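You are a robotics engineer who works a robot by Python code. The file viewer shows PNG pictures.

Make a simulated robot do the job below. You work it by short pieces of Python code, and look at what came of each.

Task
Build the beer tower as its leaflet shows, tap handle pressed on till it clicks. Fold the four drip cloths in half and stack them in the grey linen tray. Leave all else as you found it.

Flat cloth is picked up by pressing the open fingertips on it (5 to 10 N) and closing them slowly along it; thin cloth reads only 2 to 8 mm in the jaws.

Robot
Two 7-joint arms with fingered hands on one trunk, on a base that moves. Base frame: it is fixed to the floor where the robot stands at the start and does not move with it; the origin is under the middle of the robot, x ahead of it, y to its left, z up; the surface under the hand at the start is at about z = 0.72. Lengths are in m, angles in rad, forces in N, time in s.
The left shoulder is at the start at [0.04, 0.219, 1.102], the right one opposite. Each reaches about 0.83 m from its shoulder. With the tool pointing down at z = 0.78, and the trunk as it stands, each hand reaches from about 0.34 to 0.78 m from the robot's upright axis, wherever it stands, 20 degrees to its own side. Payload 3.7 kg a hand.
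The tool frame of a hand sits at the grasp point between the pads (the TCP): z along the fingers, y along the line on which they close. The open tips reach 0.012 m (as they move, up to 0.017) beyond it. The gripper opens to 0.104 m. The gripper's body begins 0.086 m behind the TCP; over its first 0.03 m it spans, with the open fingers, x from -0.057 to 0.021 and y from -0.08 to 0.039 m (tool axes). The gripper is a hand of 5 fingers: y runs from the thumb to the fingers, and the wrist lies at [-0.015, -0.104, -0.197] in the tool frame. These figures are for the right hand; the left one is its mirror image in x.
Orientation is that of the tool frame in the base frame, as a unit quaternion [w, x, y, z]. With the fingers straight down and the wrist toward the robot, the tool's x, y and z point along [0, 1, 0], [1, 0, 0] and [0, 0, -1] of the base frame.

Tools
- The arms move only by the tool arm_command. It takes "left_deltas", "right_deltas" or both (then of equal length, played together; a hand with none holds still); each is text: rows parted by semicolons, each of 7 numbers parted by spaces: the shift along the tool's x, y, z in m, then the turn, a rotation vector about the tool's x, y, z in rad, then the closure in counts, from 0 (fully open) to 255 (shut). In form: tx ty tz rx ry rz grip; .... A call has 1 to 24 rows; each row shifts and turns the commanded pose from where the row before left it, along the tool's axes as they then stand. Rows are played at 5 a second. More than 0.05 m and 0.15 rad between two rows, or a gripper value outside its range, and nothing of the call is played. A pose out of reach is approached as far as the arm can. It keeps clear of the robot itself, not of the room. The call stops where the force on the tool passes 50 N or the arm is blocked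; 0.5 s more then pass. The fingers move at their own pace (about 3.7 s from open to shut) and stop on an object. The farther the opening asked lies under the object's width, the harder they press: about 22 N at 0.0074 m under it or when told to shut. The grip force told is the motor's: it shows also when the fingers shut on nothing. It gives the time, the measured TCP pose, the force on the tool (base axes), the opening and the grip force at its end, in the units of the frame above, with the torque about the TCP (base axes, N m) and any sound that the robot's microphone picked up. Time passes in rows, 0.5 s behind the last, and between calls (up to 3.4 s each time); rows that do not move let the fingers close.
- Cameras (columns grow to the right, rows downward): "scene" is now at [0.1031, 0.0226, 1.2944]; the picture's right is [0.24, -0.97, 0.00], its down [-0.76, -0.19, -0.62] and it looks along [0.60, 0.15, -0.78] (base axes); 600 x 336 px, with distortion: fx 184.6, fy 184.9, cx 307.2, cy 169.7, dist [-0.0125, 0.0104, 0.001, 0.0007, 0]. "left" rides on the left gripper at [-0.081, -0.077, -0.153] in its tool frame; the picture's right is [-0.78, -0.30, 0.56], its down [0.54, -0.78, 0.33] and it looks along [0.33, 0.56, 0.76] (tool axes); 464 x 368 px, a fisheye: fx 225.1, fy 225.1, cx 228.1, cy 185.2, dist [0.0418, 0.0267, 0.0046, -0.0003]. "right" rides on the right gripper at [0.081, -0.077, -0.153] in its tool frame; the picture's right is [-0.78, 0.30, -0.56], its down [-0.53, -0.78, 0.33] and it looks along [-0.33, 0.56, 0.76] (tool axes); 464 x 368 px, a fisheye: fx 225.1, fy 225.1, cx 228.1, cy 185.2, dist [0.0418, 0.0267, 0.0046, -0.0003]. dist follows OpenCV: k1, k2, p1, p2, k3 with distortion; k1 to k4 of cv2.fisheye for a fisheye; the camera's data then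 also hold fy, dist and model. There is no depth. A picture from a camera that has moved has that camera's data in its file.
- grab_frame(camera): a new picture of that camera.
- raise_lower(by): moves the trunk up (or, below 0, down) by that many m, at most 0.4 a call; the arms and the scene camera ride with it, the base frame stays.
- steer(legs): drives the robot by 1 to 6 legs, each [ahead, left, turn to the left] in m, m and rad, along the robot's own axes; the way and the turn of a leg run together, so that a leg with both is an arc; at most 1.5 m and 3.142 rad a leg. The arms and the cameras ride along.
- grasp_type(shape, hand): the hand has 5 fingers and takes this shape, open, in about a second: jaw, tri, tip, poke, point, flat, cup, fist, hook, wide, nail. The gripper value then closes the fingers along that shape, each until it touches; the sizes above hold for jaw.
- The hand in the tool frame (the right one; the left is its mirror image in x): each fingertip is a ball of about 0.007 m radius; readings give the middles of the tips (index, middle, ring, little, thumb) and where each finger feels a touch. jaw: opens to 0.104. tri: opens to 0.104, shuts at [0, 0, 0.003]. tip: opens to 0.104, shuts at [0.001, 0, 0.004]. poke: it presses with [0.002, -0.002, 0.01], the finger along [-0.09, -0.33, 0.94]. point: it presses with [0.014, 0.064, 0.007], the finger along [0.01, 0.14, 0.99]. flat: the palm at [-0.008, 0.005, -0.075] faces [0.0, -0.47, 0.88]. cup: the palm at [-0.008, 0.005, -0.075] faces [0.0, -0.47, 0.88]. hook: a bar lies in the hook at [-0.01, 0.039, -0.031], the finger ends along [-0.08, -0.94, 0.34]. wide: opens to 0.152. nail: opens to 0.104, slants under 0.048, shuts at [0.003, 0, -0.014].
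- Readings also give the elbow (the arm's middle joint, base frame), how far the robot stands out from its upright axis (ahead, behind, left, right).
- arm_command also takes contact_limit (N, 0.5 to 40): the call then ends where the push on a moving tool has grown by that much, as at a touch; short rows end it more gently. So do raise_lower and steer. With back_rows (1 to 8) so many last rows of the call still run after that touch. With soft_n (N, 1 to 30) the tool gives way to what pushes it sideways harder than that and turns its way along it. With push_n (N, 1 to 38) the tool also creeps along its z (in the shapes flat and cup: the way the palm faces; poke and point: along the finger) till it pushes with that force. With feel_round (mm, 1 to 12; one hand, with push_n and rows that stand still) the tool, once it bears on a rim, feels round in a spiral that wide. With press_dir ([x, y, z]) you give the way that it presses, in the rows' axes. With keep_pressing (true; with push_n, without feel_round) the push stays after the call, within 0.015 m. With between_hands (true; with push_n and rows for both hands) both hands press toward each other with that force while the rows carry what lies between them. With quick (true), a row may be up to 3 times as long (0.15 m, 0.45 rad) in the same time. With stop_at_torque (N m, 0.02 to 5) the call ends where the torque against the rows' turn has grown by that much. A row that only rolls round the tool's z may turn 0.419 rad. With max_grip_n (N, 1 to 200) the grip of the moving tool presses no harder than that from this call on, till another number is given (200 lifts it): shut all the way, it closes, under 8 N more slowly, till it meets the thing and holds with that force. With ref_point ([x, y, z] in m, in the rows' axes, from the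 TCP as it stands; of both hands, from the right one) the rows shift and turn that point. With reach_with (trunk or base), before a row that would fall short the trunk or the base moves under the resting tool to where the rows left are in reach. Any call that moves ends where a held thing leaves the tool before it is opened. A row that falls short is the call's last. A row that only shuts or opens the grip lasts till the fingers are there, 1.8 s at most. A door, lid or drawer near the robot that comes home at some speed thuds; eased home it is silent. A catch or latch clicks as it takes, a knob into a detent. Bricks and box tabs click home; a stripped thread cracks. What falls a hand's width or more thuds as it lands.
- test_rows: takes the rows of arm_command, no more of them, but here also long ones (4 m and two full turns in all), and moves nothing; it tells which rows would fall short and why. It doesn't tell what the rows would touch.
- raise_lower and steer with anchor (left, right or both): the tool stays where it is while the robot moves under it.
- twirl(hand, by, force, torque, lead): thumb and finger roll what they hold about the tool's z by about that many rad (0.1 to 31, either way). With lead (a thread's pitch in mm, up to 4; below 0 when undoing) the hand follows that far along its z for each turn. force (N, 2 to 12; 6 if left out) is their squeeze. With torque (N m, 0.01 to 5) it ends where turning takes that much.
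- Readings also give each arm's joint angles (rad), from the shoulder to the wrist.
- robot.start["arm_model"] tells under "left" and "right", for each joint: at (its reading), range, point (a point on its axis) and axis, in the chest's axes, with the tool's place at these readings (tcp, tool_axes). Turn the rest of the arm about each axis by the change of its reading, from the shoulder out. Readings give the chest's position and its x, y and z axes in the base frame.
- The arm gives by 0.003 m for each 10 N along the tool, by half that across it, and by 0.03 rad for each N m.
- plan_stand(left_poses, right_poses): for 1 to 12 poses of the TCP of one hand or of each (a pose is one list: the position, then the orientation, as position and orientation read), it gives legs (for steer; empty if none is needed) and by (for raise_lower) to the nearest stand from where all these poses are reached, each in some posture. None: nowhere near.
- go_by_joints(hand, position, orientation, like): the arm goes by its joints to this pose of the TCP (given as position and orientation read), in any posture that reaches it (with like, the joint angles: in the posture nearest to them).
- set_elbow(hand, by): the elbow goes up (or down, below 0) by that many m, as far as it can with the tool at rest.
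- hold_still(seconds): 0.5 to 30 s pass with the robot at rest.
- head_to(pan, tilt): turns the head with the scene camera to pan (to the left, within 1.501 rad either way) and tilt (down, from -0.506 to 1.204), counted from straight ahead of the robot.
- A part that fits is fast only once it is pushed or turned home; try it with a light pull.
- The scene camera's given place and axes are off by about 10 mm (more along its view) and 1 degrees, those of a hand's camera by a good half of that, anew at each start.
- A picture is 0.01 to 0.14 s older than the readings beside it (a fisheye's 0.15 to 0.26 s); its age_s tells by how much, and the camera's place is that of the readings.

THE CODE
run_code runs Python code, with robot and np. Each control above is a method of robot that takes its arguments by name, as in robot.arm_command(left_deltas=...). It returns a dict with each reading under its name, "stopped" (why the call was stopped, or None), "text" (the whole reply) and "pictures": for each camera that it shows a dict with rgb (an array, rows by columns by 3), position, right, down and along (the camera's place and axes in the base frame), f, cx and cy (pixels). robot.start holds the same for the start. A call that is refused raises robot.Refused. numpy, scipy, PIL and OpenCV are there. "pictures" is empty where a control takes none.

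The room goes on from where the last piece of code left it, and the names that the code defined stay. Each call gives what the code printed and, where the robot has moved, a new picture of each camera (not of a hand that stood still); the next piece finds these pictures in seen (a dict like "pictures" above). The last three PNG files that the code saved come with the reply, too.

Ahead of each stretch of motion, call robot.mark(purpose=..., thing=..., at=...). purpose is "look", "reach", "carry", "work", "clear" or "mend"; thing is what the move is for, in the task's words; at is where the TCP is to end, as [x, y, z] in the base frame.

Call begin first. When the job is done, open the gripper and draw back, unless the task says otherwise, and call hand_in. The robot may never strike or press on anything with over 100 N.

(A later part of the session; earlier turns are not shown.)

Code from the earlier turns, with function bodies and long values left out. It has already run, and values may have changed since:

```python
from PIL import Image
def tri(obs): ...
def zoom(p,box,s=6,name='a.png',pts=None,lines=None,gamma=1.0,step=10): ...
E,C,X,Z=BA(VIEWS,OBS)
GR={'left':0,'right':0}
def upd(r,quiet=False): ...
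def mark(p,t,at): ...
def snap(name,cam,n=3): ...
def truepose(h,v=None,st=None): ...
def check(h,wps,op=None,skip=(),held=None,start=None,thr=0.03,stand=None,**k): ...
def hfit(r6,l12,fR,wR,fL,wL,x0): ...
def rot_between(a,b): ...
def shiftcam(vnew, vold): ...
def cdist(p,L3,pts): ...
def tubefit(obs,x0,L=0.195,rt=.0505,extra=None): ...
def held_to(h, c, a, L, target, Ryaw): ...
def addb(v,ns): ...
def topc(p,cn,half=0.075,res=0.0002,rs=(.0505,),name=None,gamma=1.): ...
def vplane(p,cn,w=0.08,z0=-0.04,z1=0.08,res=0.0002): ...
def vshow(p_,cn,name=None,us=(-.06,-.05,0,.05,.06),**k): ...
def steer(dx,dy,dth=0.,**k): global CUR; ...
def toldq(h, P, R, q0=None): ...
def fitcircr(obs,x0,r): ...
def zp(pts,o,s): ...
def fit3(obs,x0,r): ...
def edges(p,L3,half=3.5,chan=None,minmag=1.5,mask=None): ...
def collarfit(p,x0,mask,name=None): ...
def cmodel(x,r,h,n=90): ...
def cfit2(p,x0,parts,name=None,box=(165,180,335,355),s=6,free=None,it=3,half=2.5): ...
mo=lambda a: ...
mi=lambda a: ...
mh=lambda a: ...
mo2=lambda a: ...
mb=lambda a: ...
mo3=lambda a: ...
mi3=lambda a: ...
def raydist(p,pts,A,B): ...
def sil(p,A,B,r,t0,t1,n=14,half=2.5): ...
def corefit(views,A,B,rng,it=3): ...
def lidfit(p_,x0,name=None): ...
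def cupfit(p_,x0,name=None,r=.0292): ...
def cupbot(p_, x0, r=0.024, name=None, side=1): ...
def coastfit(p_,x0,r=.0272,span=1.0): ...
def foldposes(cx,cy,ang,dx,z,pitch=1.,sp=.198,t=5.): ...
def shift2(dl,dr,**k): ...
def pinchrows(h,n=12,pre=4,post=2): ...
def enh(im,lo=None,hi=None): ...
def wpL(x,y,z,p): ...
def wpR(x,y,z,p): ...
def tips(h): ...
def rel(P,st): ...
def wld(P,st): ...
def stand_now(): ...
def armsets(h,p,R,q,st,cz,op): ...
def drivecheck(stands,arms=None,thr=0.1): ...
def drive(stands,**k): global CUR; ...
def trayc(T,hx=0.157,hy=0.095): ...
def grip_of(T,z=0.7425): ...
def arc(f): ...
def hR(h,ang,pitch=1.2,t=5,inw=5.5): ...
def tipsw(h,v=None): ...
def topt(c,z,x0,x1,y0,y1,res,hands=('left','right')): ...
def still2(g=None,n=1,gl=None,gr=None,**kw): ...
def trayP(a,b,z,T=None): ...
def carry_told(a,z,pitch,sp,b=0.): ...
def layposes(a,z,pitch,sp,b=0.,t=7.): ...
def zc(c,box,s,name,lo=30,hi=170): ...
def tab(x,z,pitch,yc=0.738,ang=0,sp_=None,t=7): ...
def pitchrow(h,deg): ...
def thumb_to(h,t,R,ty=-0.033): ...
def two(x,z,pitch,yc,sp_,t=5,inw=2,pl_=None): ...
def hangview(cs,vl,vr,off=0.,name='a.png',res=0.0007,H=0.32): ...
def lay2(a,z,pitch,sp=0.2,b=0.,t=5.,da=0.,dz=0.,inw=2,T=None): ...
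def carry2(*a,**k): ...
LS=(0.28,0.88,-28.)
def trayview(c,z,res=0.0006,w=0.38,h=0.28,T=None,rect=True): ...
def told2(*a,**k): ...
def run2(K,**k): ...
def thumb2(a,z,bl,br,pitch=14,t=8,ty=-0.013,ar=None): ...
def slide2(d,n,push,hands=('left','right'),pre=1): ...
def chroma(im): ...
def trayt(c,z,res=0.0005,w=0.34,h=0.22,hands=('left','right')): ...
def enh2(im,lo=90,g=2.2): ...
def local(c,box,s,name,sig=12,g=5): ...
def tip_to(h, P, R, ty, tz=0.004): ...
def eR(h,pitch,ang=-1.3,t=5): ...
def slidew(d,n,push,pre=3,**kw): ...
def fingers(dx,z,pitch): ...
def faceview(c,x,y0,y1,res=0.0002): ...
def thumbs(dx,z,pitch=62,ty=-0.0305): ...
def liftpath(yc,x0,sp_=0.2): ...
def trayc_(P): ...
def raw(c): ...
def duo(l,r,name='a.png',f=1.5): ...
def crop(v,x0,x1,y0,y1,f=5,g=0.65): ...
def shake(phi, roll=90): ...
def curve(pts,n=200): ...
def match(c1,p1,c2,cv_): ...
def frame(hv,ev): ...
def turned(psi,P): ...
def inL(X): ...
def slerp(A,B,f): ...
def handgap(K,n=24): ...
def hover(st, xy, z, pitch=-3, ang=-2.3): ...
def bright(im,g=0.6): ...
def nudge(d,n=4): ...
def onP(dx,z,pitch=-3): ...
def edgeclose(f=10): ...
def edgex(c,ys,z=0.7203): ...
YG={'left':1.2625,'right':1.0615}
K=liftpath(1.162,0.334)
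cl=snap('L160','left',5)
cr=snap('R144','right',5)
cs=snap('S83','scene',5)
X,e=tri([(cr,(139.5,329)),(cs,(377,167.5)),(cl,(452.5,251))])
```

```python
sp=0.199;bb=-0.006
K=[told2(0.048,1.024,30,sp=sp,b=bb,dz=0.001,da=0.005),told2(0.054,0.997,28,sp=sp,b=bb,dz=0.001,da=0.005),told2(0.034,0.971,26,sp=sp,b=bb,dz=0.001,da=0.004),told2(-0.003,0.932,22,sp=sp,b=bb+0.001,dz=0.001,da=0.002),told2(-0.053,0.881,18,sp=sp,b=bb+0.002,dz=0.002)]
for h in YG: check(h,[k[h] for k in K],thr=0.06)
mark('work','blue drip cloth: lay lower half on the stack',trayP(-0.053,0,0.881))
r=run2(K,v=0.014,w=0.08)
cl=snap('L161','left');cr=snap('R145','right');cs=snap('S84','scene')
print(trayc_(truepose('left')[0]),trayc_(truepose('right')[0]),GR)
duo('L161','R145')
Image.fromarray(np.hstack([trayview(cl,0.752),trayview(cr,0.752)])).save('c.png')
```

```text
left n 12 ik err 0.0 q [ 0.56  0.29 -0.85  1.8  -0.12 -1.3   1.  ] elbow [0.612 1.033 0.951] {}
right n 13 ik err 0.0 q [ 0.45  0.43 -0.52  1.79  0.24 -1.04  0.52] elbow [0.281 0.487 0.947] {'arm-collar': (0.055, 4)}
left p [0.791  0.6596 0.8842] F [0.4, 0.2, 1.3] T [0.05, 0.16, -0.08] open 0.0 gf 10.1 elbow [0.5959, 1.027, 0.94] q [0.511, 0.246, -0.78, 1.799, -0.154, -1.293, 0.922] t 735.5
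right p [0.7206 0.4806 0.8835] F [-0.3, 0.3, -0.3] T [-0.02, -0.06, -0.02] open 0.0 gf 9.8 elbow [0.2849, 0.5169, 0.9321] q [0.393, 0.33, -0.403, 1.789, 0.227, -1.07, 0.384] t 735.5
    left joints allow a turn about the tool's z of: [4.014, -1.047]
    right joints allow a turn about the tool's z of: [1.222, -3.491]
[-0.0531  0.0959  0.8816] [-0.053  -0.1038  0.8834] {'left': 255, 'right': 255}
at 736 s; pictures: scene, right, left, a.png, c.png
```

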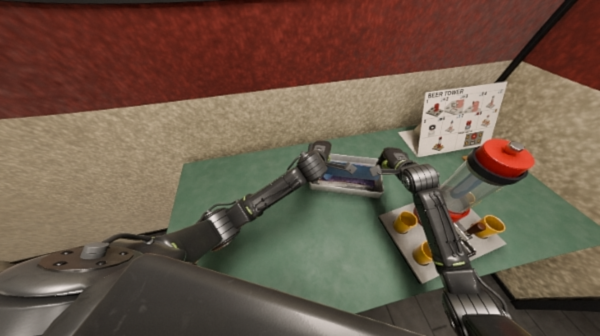

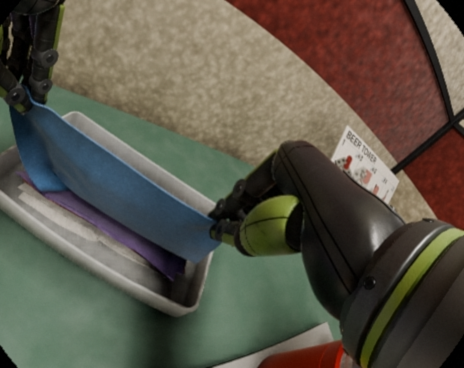

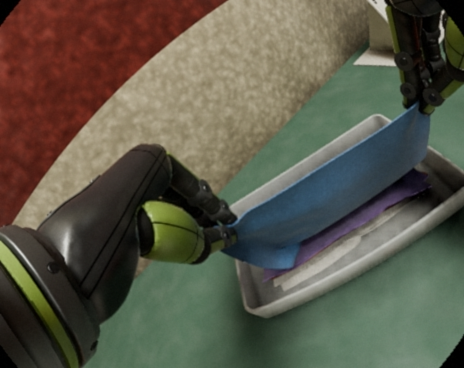

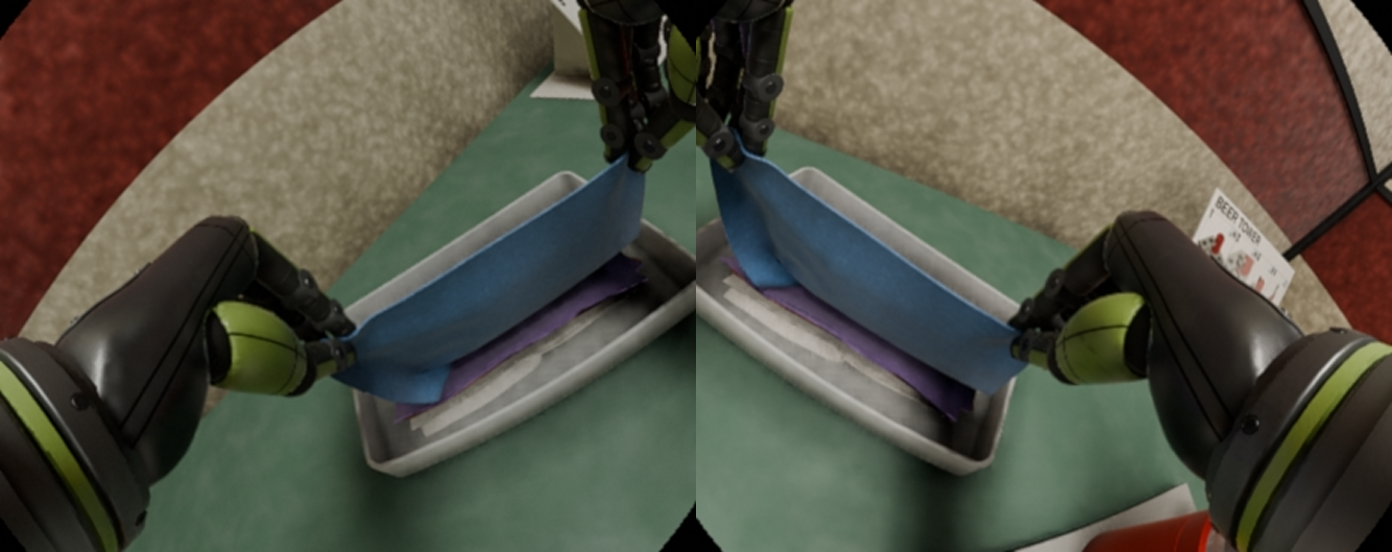

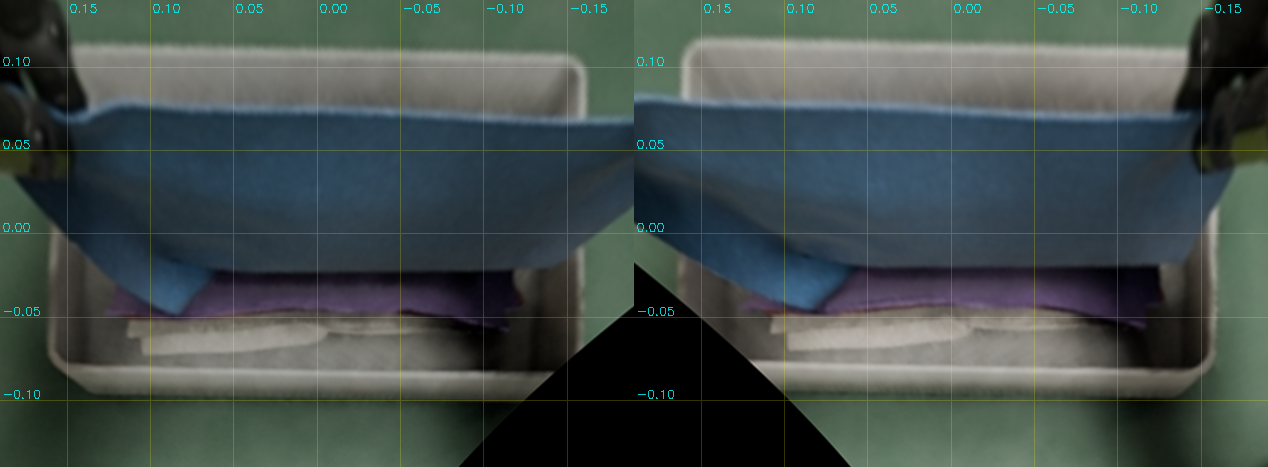

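```python
cs=snap('S84','scene',6)
zoom(cs,(295,135,400,205),9,'a.png',gamma=0.65)
Image.fromarray(np.hstack([crop('L161',210,330,200,310,5),crop('R145',0,120,100,210,5)])).save('b.png')
X,e=tri([(cl,(293,268)),(cr,(65,190))]);print(trayc_(X),e)
```

```text
[0.0009 0.0929 0.6807] [0.0159, 0.0159]
at 736 s; pictures: a.png, b.png
```

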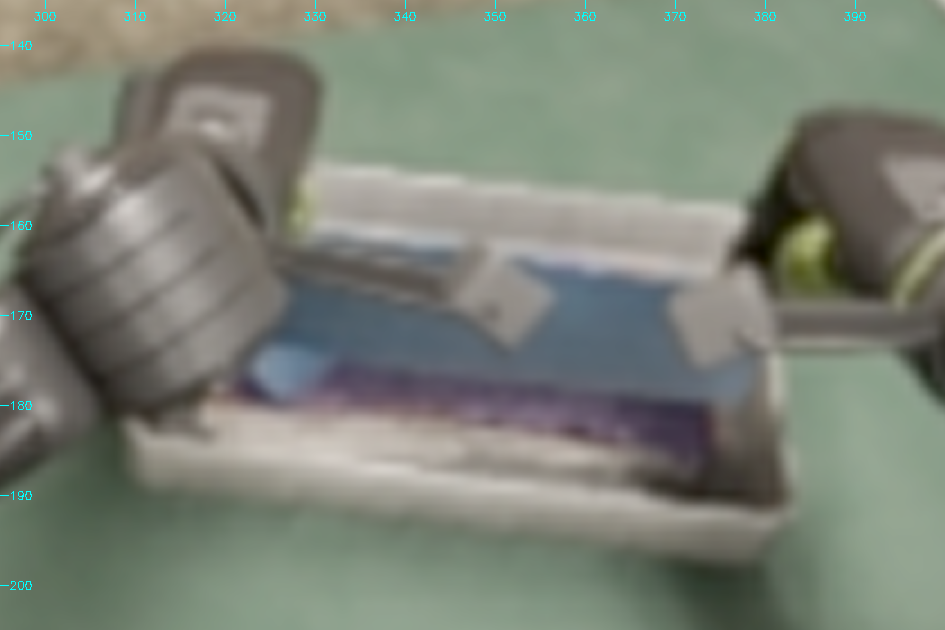

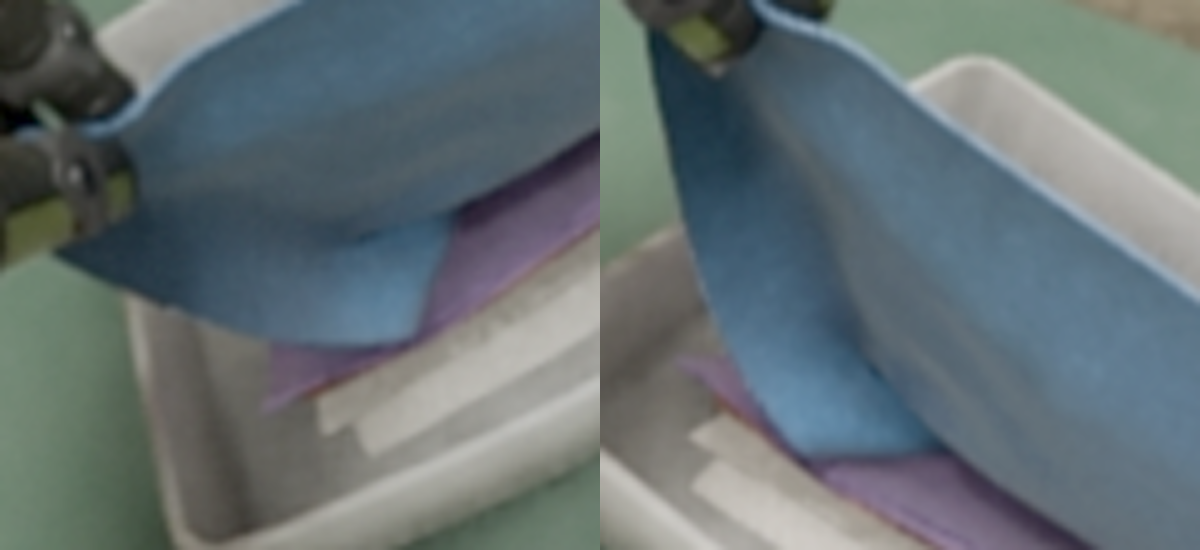

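```python
sp=0.2;bb=-0.010
K=[told2(-0.012,0.932,22,sp=sp,b=-0.006),told2(0.035,0.99,27,sp=sp,b=-0.008,dz=-0.002),told2(0.066,1.04,31,sp=sp,b=bb,dz=-0.004,da=0.004)]
for h in YG: check(h,[k[h] for k in K],thr=0.06)
mark('mend','blue drip cloth: lift it free of the tuck',trayP(0.066,0,1.04))
r=run2(K,v=0.018,w=0.08,tail=3)
cl=snap('L162','left',5);cr=snap('R146','right',5);cs=snap('S85','scene',5)
print(trayc_(truepose('left')[0]),trayc_(truepose('right')[0]),GR)
duo('L162','R146')
zoom(cs,(305,105,400,205),9,'c.png',gamma=0.7)
Image.fromarray(np.hstack([zoom(cl,(280,200,464,350),3.5,None,gamma=0.7,step=20),zoom(cr,(0,210,190,360),3.5,None,gamma=0.7,step=20)])).save('b.png')
```

```text
left n 10 ik err 0.0 q [ 0.92  0.22 -0.78  1.57 -0.04 -1.22  0.87] elbow [0.674 0.973 1.027] {}
right n 10 ik err 0.0 q [ 0.84  0.3  -0.48  1.5   0.3  -0.97  0.38] elbow [0.384 0.474 1.012] {'arm-collar': (0.049, 10), 'arm-lid': (0.055, 10)}
left p [0.8989 0.6091 1.0421] F [0.7, 0.4, 1.1] T [0.05, 0.2, -0.16] open 0.0 gf 9.8 elbow [0.671, 0.973, 1.0239] q [0.911, 0.204, -0.761, 1.576, -0.061, -1.222, 0.859] t 739.0
right p [0.8323 0.4291 1.0362] F [-0.3, 0.7, -0.2] T [-0.06, -0.03, -0.08] open 0.0 gf 9.8 elbow [0.389, 0.4919, 1.0031] q [0.805, 0.239, -0.387, 1.504, 0.29, -0.998, 0.288] t 739.0
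    left_mean force: [0.67, 0.57, 1.18]
    right_mean force: [-0.28, 0.52, -0.33]
    left joints allow a turn about the tool's z of: [2.443, -1.92]
    right joints allow a turn about the tool's z of: [2.269, -1.745]
[0.0661 0.0901 1.04  ] [ 0.0699 -0.1092  1.0359] {'left': 255, 'right': 255}
at 741 s; pictures: scene, right, left, a.png, c.png, b.png
```

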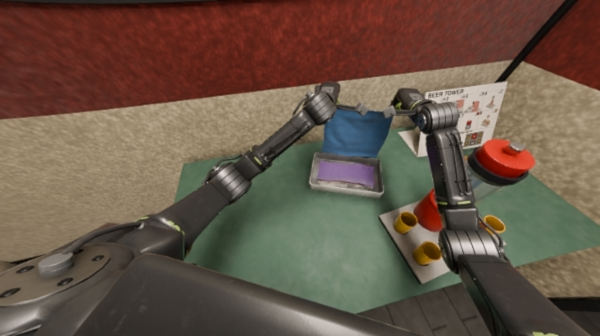

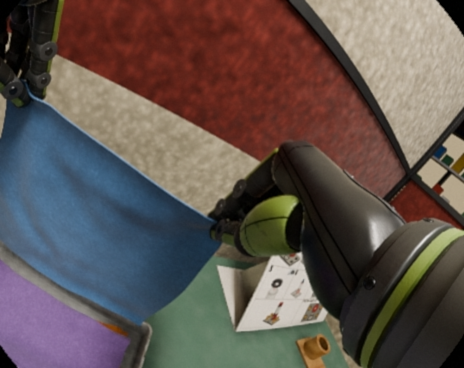

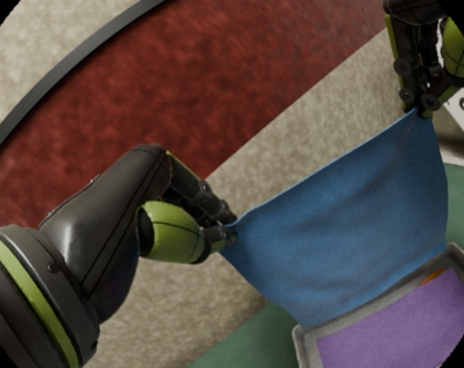

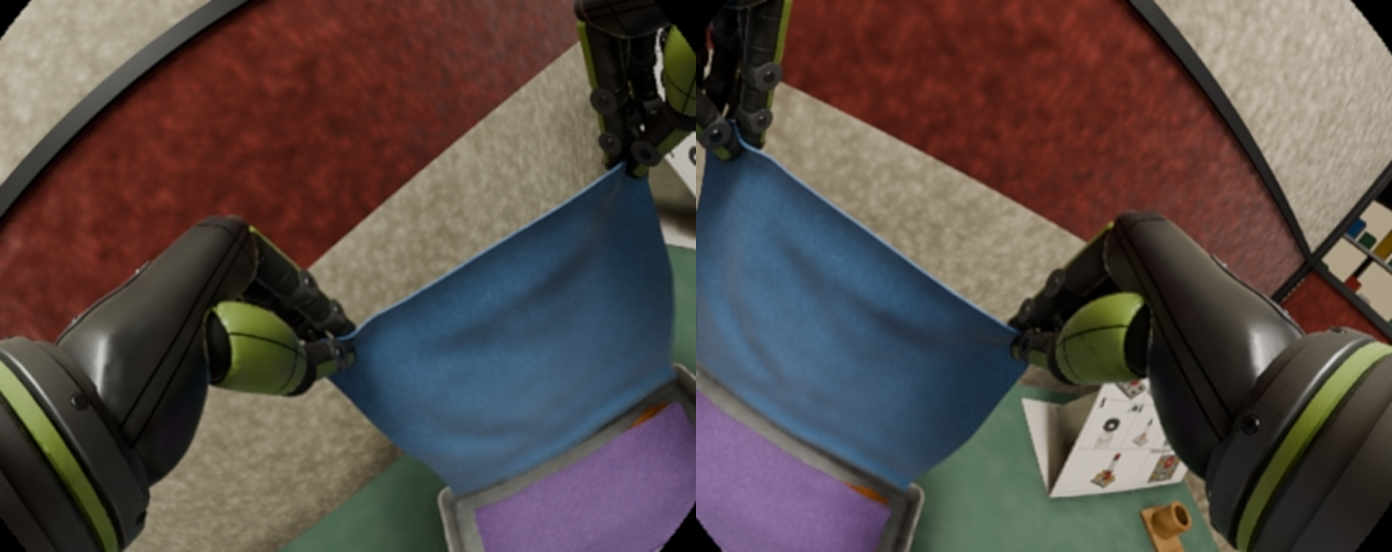

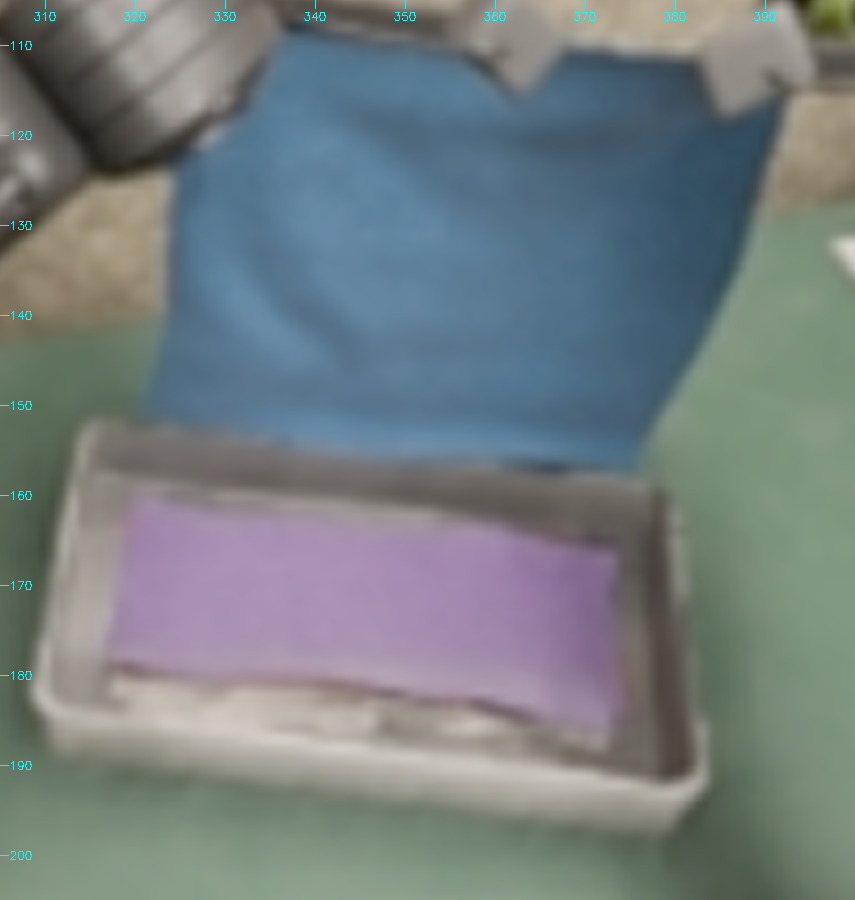

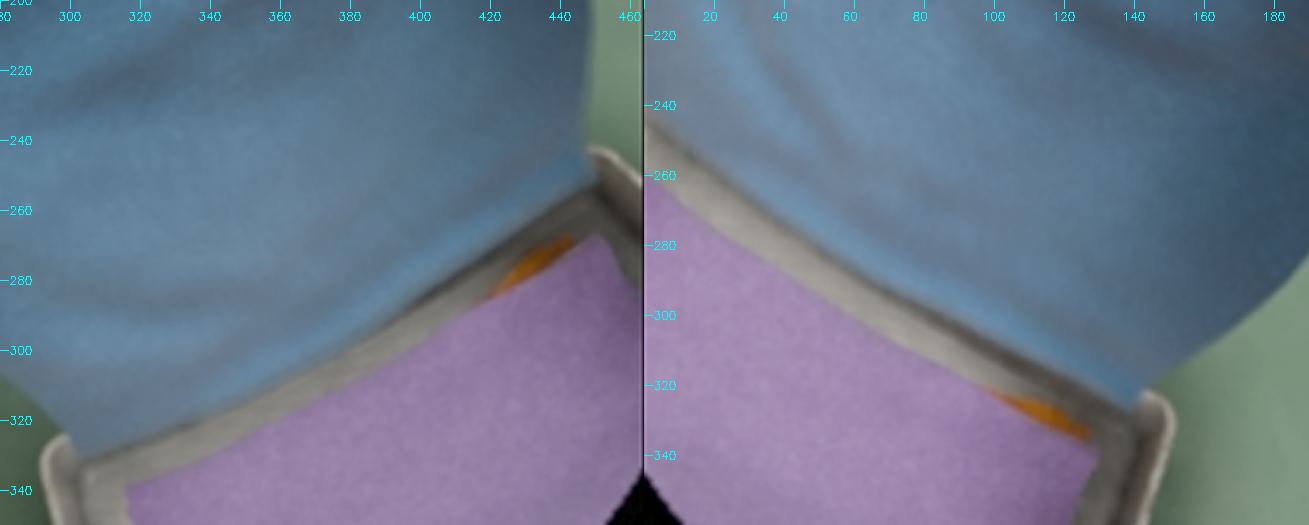

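```python
X,e=tri([(cl,(316,338.5)),(cs,(319.7,160.2))]);print('purple far left',trayc_(X),e)
X,e=tri([(cl,(451,266.5)),(cr,(129.5,338)),(cs,(373.5,165.8))]);print('purple far right',trayc_(X),e)
X,e=tri([(C['L153'],(591/1.5,154/1.5)),(cl,(451,266.5))]);print('purple far right',trayc_(X),e)
X,e=tri([(C['R137'],((787-696)/1.5,153/1.5)),(cl,(316,338.5))]);print('purple far left',trayc_(X),e)
X,e=tri([(cl,(303,331)),(cs,(320.5,151.5))]);print('LB',trayc_(X),e)
X,e=tri([(cl,(449.5,252)),(cr,(139,327.5)),(cs,(375.5,157.3))]);print('RB',trayc_(X),e)
# silhouette of the purple fold from low (L153) and from high (L162)
a=np.hstack([trayview(C['L153'],0.752,h=0.2),trayview(cl,0.752,h=0.2)]);b=np.hstack([trayview(C['R137'],0.752,h=0.2),trayview(cr,0.752,h=0.2)])
Image.fromarray(np.vstack([a,b])).save('c.png')
print([trayc_(c['position']) for c in (C['L153'],cl,C['R137'],cr)])
```

```text
purple far left [0.075  0.1217 0.7329] [0.0006, 0.0006]
purple far right [ 0.0662 -0.1292  0.7424] [0.0012, 0.0026, 0.0018]
purple far right [ 0.0648 -0.1311  0.7409] [0.0014, 0.0014]
purple far left [0.0688 0.1174 0.7506] [0.0007, 0.0007]
LB [0.0668 0.1204 0.8027] [0.0002, 0.0002]
RB [ 0.0645 -0.1227  0.8007] [0.0036, 0.0026, 0.0011]
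[array([-0.1591,  0.0411,  0.9281]), array([-0.0846,  0.0224,  1.1344]), array([-0.1556, -0.0574,  0.9318]), array([-0.0804, -0.0511,  1.1351])]
at 741 s; pictures: c.png
```

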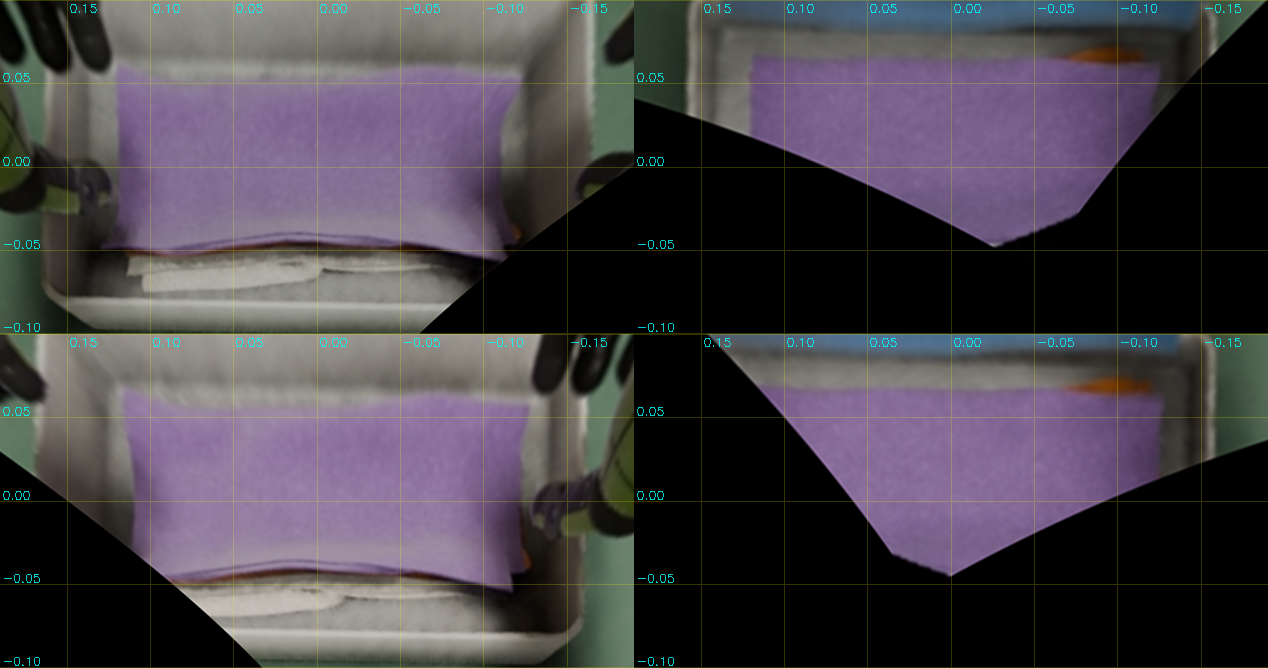

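```python
bb=-0.009
mark('work','blue drip cloth: lay lower half on the stack',trayP(0.068,0,0.876))
r=run2([told2(0.01,1.034,30,sp=sp,b=bb,dz=-0.004,da=0.002),told2(-0.036,1.012,27,sp=sp,b=bb,dz=-0.004,da=0.0)],v=0.012,w=0.08,tail=3)
K=[told2(-0.035,0.992,23,sp=sp,b=bb,dz=-0.004,da=0),told2(-0.014,0.967,18,sp=sp,b=bb,dz=-0.003),told2(0.023,0.928,12,sp=sp,b=bb+0.002,dz=-0.002),told2(0.068,0.876,6,sp=sp,b=bb+0.004,dz=0.0)]
r=run2(K,v=0.014,w=0.08)
cl=snap('L163','left');cr=snap('R147','right');cs=snap('S86','scene')
print(trayc_(truepose('left')[0]),trayc_(truepose('right')[0]),GR)
duo('L163','R147')
Image.fromarray(np.hstack([trayview(cl,0.752),trayview(cr,0.752)])).save('c.png')
```

```text
left p [0.8049 0.6491 1.0142] F [0.7, 0.4, 1.3] T [0.05, 0.22, -0.15] open 0.0 gf 10.0 elbow [0.6449, 1.0032, 0.984] q [0.74, 0.253, -0.799, 1.941, -0.105, -1.485, 0.904] t 743.9
right p [0.7344 0.4689 1.0078] F [-0.3, 0.3, -0.4] T [-0.03, -0.08, -0.04] open 0.0 gf 10.7 elbow [0.3199, 0.495, 0.956] q [0.55, 0.335, -0.353, 1.936, 0.251, -1.216, 0.379] t 743.9
    left_mean force: [0.68, 0.54, 1.21]
    right_mean force: [-0.22, 0.42, -0.14]
    left joints allow a turn about the tool's z of: [4.189, -1.222]
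    right joints allow a turn about the tool's z of: [1.571, -3.665]
left p [0.9044 0.6123 0.8789] F [0.4, -0.1, 1.1] T [0.06, 0.13, -0.04] open 0.0 gf 10.3 elbow [0.6559, 0.949, 1.017] q [0.888, 0.112, -0.73, 1.129, 0.202, -1.131, 0.73] t 747.6
right p [0.8336 0.4344 0.8764] F [-0.4, 0.1, 0.0] T [0.0, -0.05, 0.0] open 0.0 gf 10.3 elbow [0.415, 0.5029, 1.02] q [0.888, 0.176, -0.524, 1.019, 0.44, -1.007, 0.236] t 747.6
    left joints allow a turn about the tool's z of: [1.222, -1.047]
    right joints allow a turn about the tool's z of: [1.222, -0.698]
[0.0682 0.0946 0.8766] [ 0.0691 -0.1036  0.8761] {'left': 255, 'right': 255}
at 748 s; pictures: scene, right, left, a.png, c.png
```

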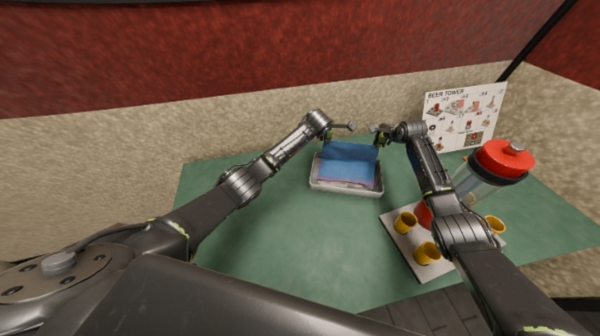

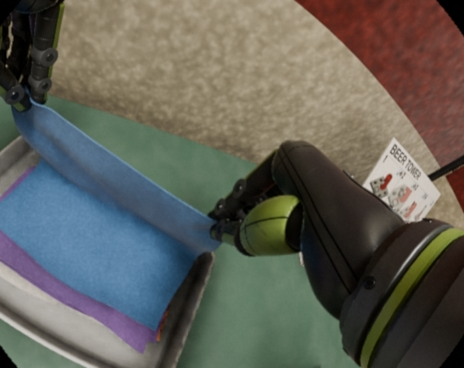

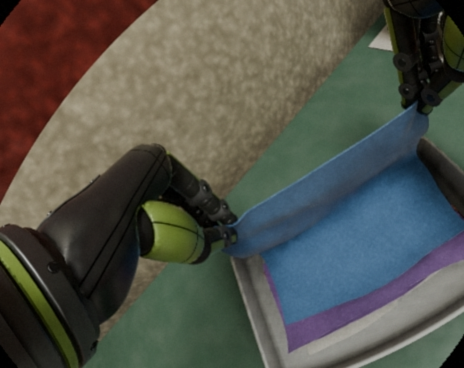

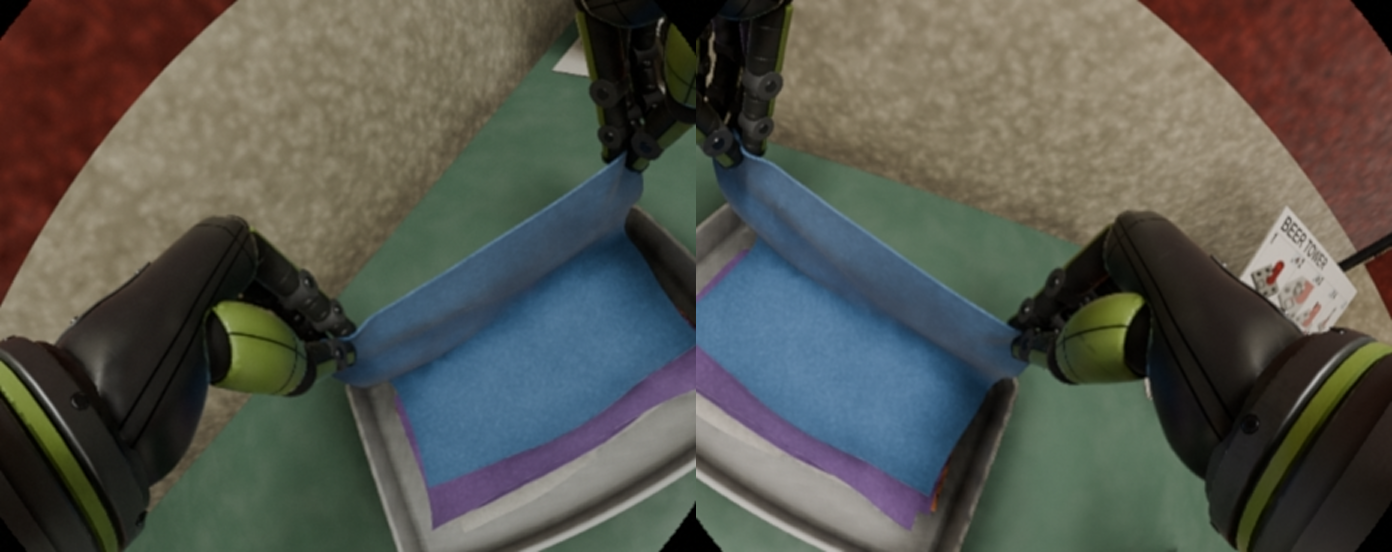

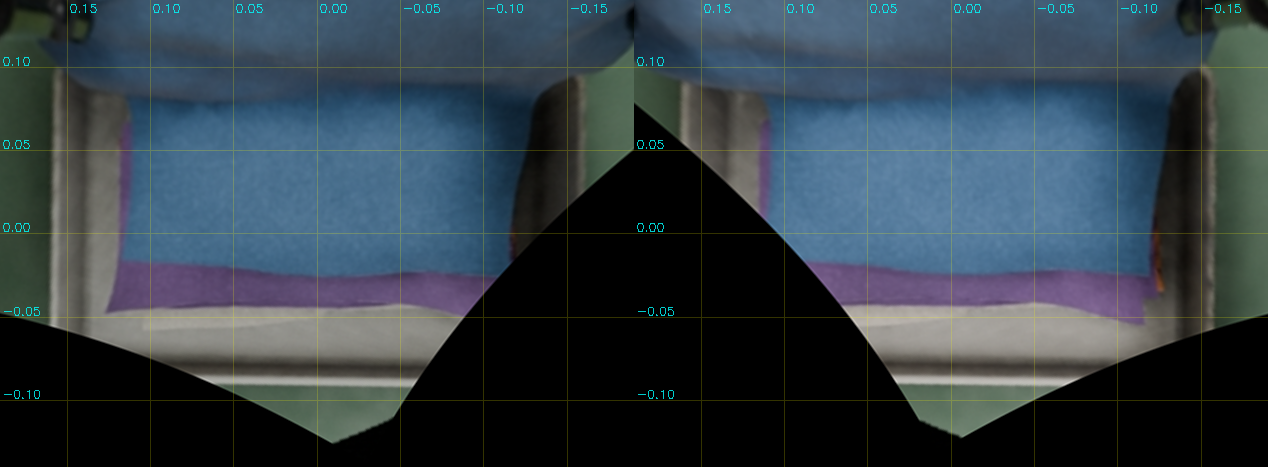

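```python
cl=snap('L163','left',8);cr=snap('R147','right',8);cs=snap('S86','scene',8)
zoom(cl,(260,220,464,360),6,'a.png',gamma=0.6)
zoom(cr,(0,210,200,360),6,'b.png',gamma=0.6)
zoom(cs,(305,130,395,200),12,'c.png',gamma=0.7)
```

```text
at 748 s; pictures: a.png, b.png, c.png
```

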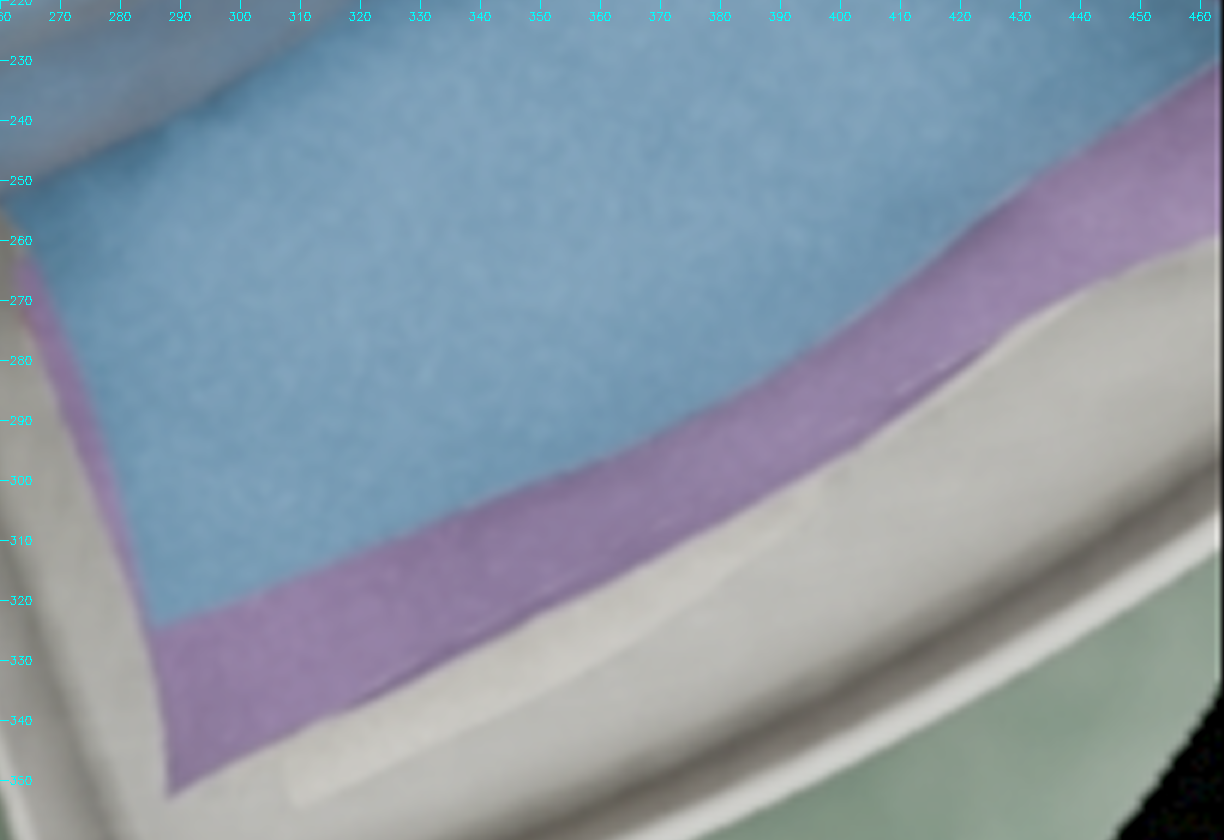

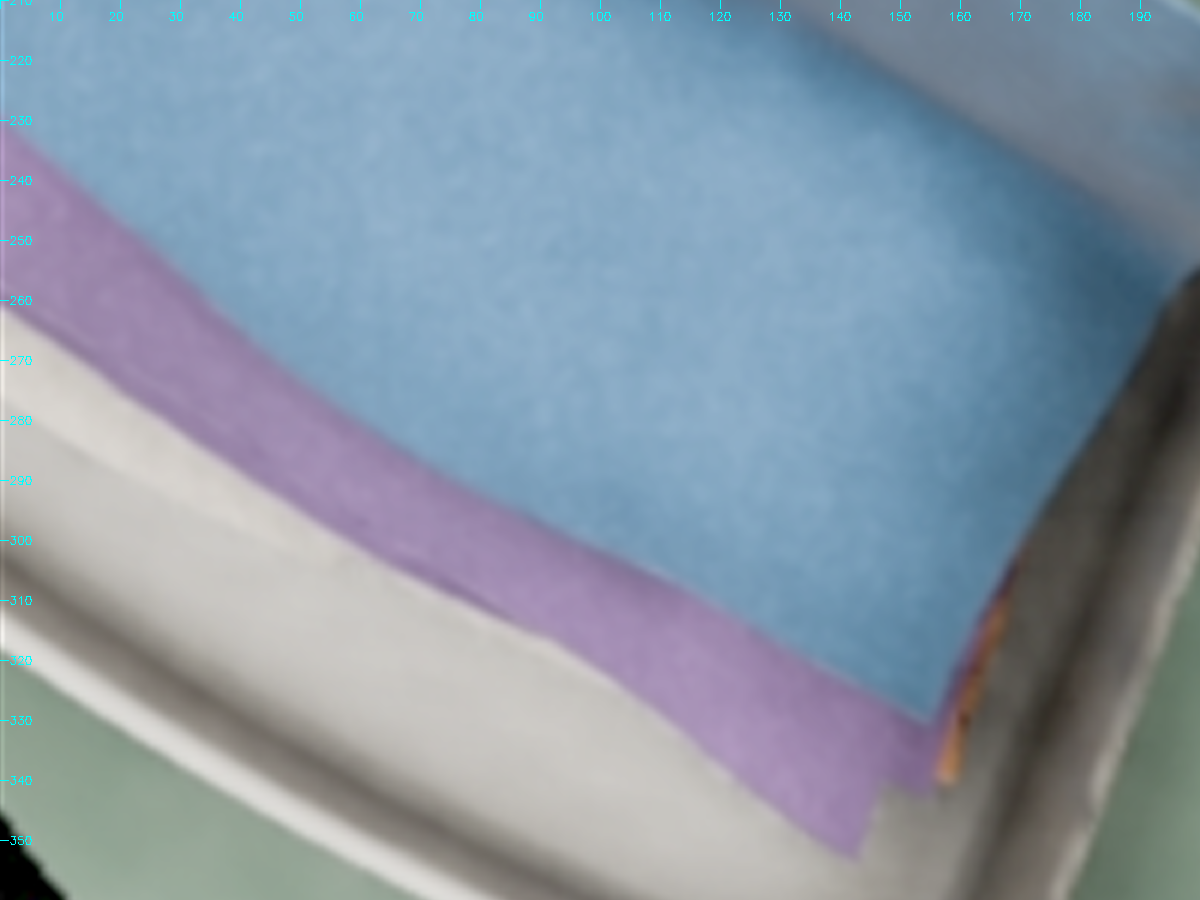

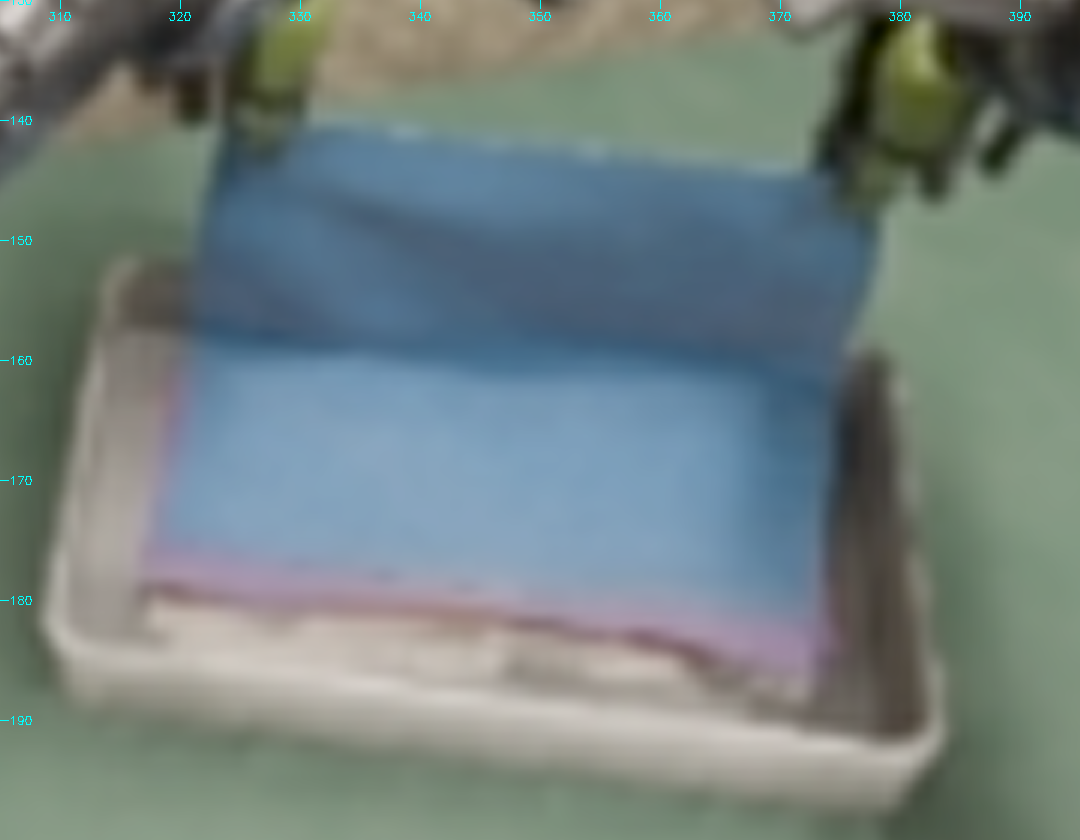

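```python
bb=-0.008
mark('mend','blue drip cloth: lay lower half 2 cm nearer',trayP(0.06,0,0.878))
r=run2([told2(0.03,0.93,12,sp=sp,b=-0.006,dz=-0.001),told2(-0.015,0.985,20,sp=sp,b=bb,dz=-0.003,da=0.002),told2(-0.04,1.004,24,sp=sp,b=bb,dz=-0.004,da=0.004),told2(-0.055,1.006,25,sp=sp,b=bb,dz=-0.004,da=0.005)],v=0.014,w=0.08,tail=4)
cl=snap('L164','left',5);cr=snap('R148','right',5);cs=snap('S87','scene',5)
print(trayc_(truepose('left')[0]),trayc_(truepose('right')[0]),GR)
Image.fromarray(np.hstack([trayview(cl,0.768),trayview(cr,0.768),])).save('c.png')
Image.fromarray(trayview(cs,0.768)).save('b.png')
duo('L164','R148')
```

```text
left p [0.787  0.6576 1.0071] F [0.6, 0.3, 1.1] T [0.04, 0.2, -0.13] open 0.0 gf 10.3 elbow [0.64, 1.007, 0.9801] q [0.714, 0.255, -0.806, 1.991, -0.096, -1.546, 0.901] t 751.7
right p [0.722  0.4754 1.0033] F [-0.1, 0.3, -0.4] T [-0.03, -0.05, -0.03] open 0.0 gf 10.2 elbow [0.3089, 0.4761, 0.9679] q [0.569, 0.412, -0.417, 1.97, 0.298, -1.257, 0.471] t 751.7
    left_mean force: [0.55, 0.34, 1.14]
    right_mean force: [-0.3, 0.24, -0.4]
    left joints allow a turn about the tool's z of: [4.189, -1.047]
    right joints allow a turn about the tool's z of: [1.745, -3.665]
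[-0.0557  0.0918  1.0051] [-0.0498 -0.1079  1.0031] {'left': 255, 'right': 255}
at 752 s; pictures: scene, right, left, c.png, b.png, a.png
```

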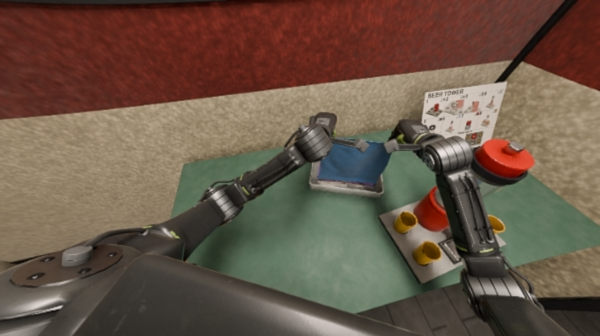

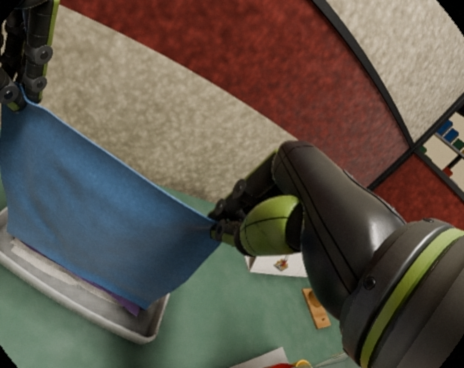

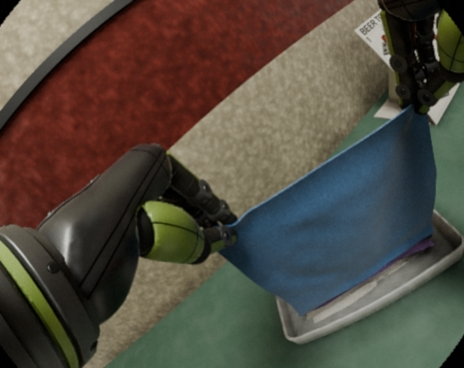

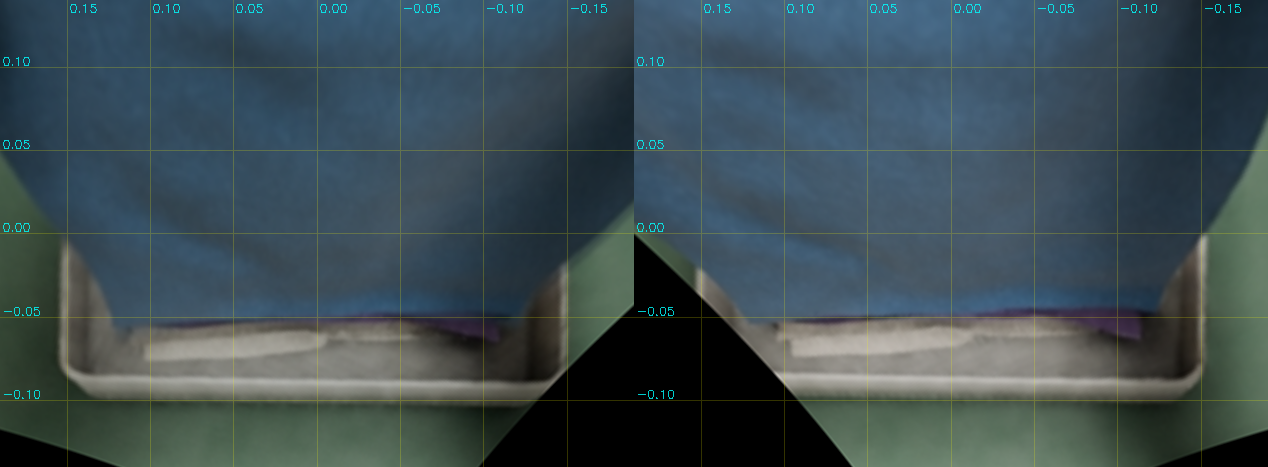

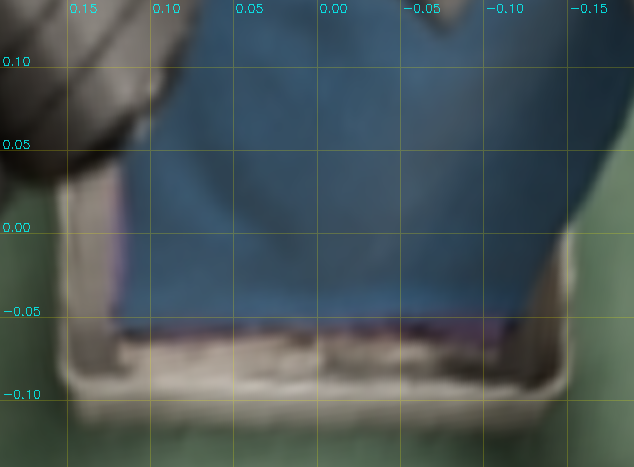

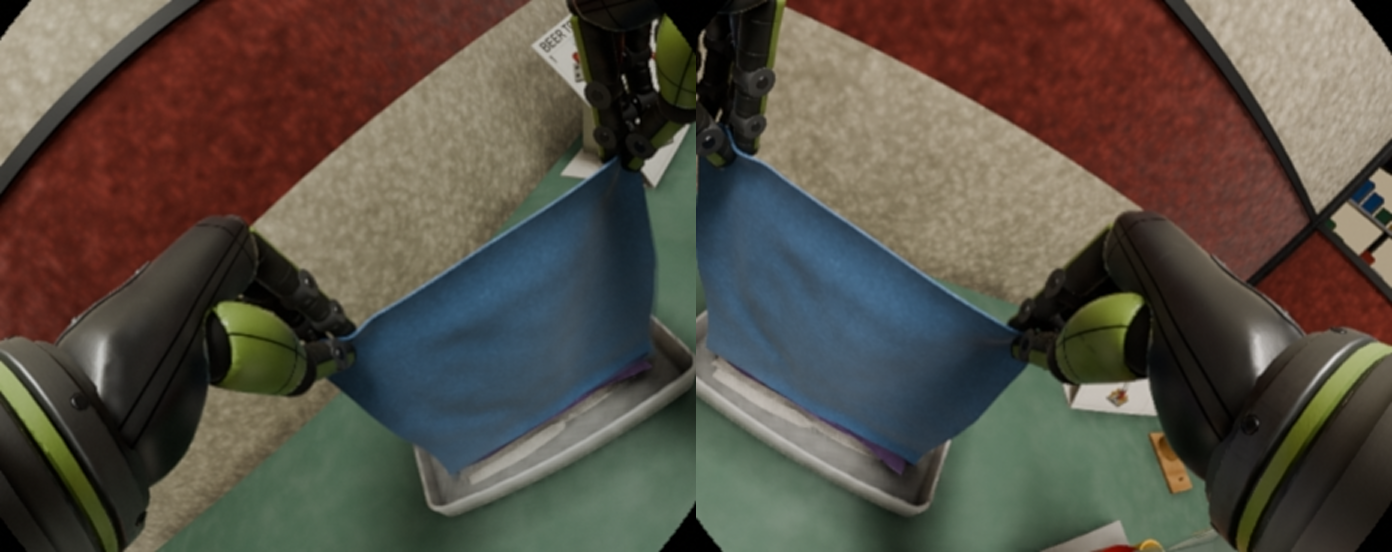

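```python
K=[told2(-0.05,0.992,23,sp=sp,b=bb,dz=-0.004,da=0.002),told2(-0.029,0.968,18,sp=sp,b=bb,dz=-0.003,da=0.001),told2(0.011,0.928,12,sp=sp,b=bb+0.002,dz=-0.002),told2(0.06,0.877,6,sp=sp,b=bb+0.004,dz=0.0)]
mark('work','blue drip cloth: lay lower half on the stack',trayP(0.06,0,0.877))
r=run2(K,v=0.013,w=0.08)
cl=snap('L165','left');cr=snap('R149','right');cs=snap('S88','scene')
print(trayc_(truepose('left')[0]),trayc_(truepose('right')[0]),GR)
duo('L165','R149')
Image.fromarray(np.hstack([trayview(cl,0.752),trayview(cr,0.752)])).save('c.png')
```

```text
left p [0.898  0.6157 0.8797] F [0.0, -0.4, 1.3] T [0.08, 0.1, -0.02] open 0.0 gf 9.9 elbow [0.6541, 0.9541, 1.011] q [0.867, 0.126, -0.728, 1.18, 0.194, -1.152, 0.74] t 755.8
right p [0.8259 0.4374 0.8775] F [-0.3, 0.4, 0.1] T [0.0, -0.04, -0.01] open 0.0 gf 9.7 elbow [0.4091, 0.502, 1.013] q [0.862, 0.187, -0.515, 1.079, 0.422, -1.042, 0.255] t 755.8
    left joints allow a turn about the tool's z of: [1.396, -1.047]
    right joints allow a turn about the tool's z of: [1.222, -0.873]
[0.0611 0.0954 0.8775] [ 0.0608 -0.1038  0.8772] {'left': 255, 'right': 255}
at 756 s; pictures: scene, right, left, a.png, c.png
```

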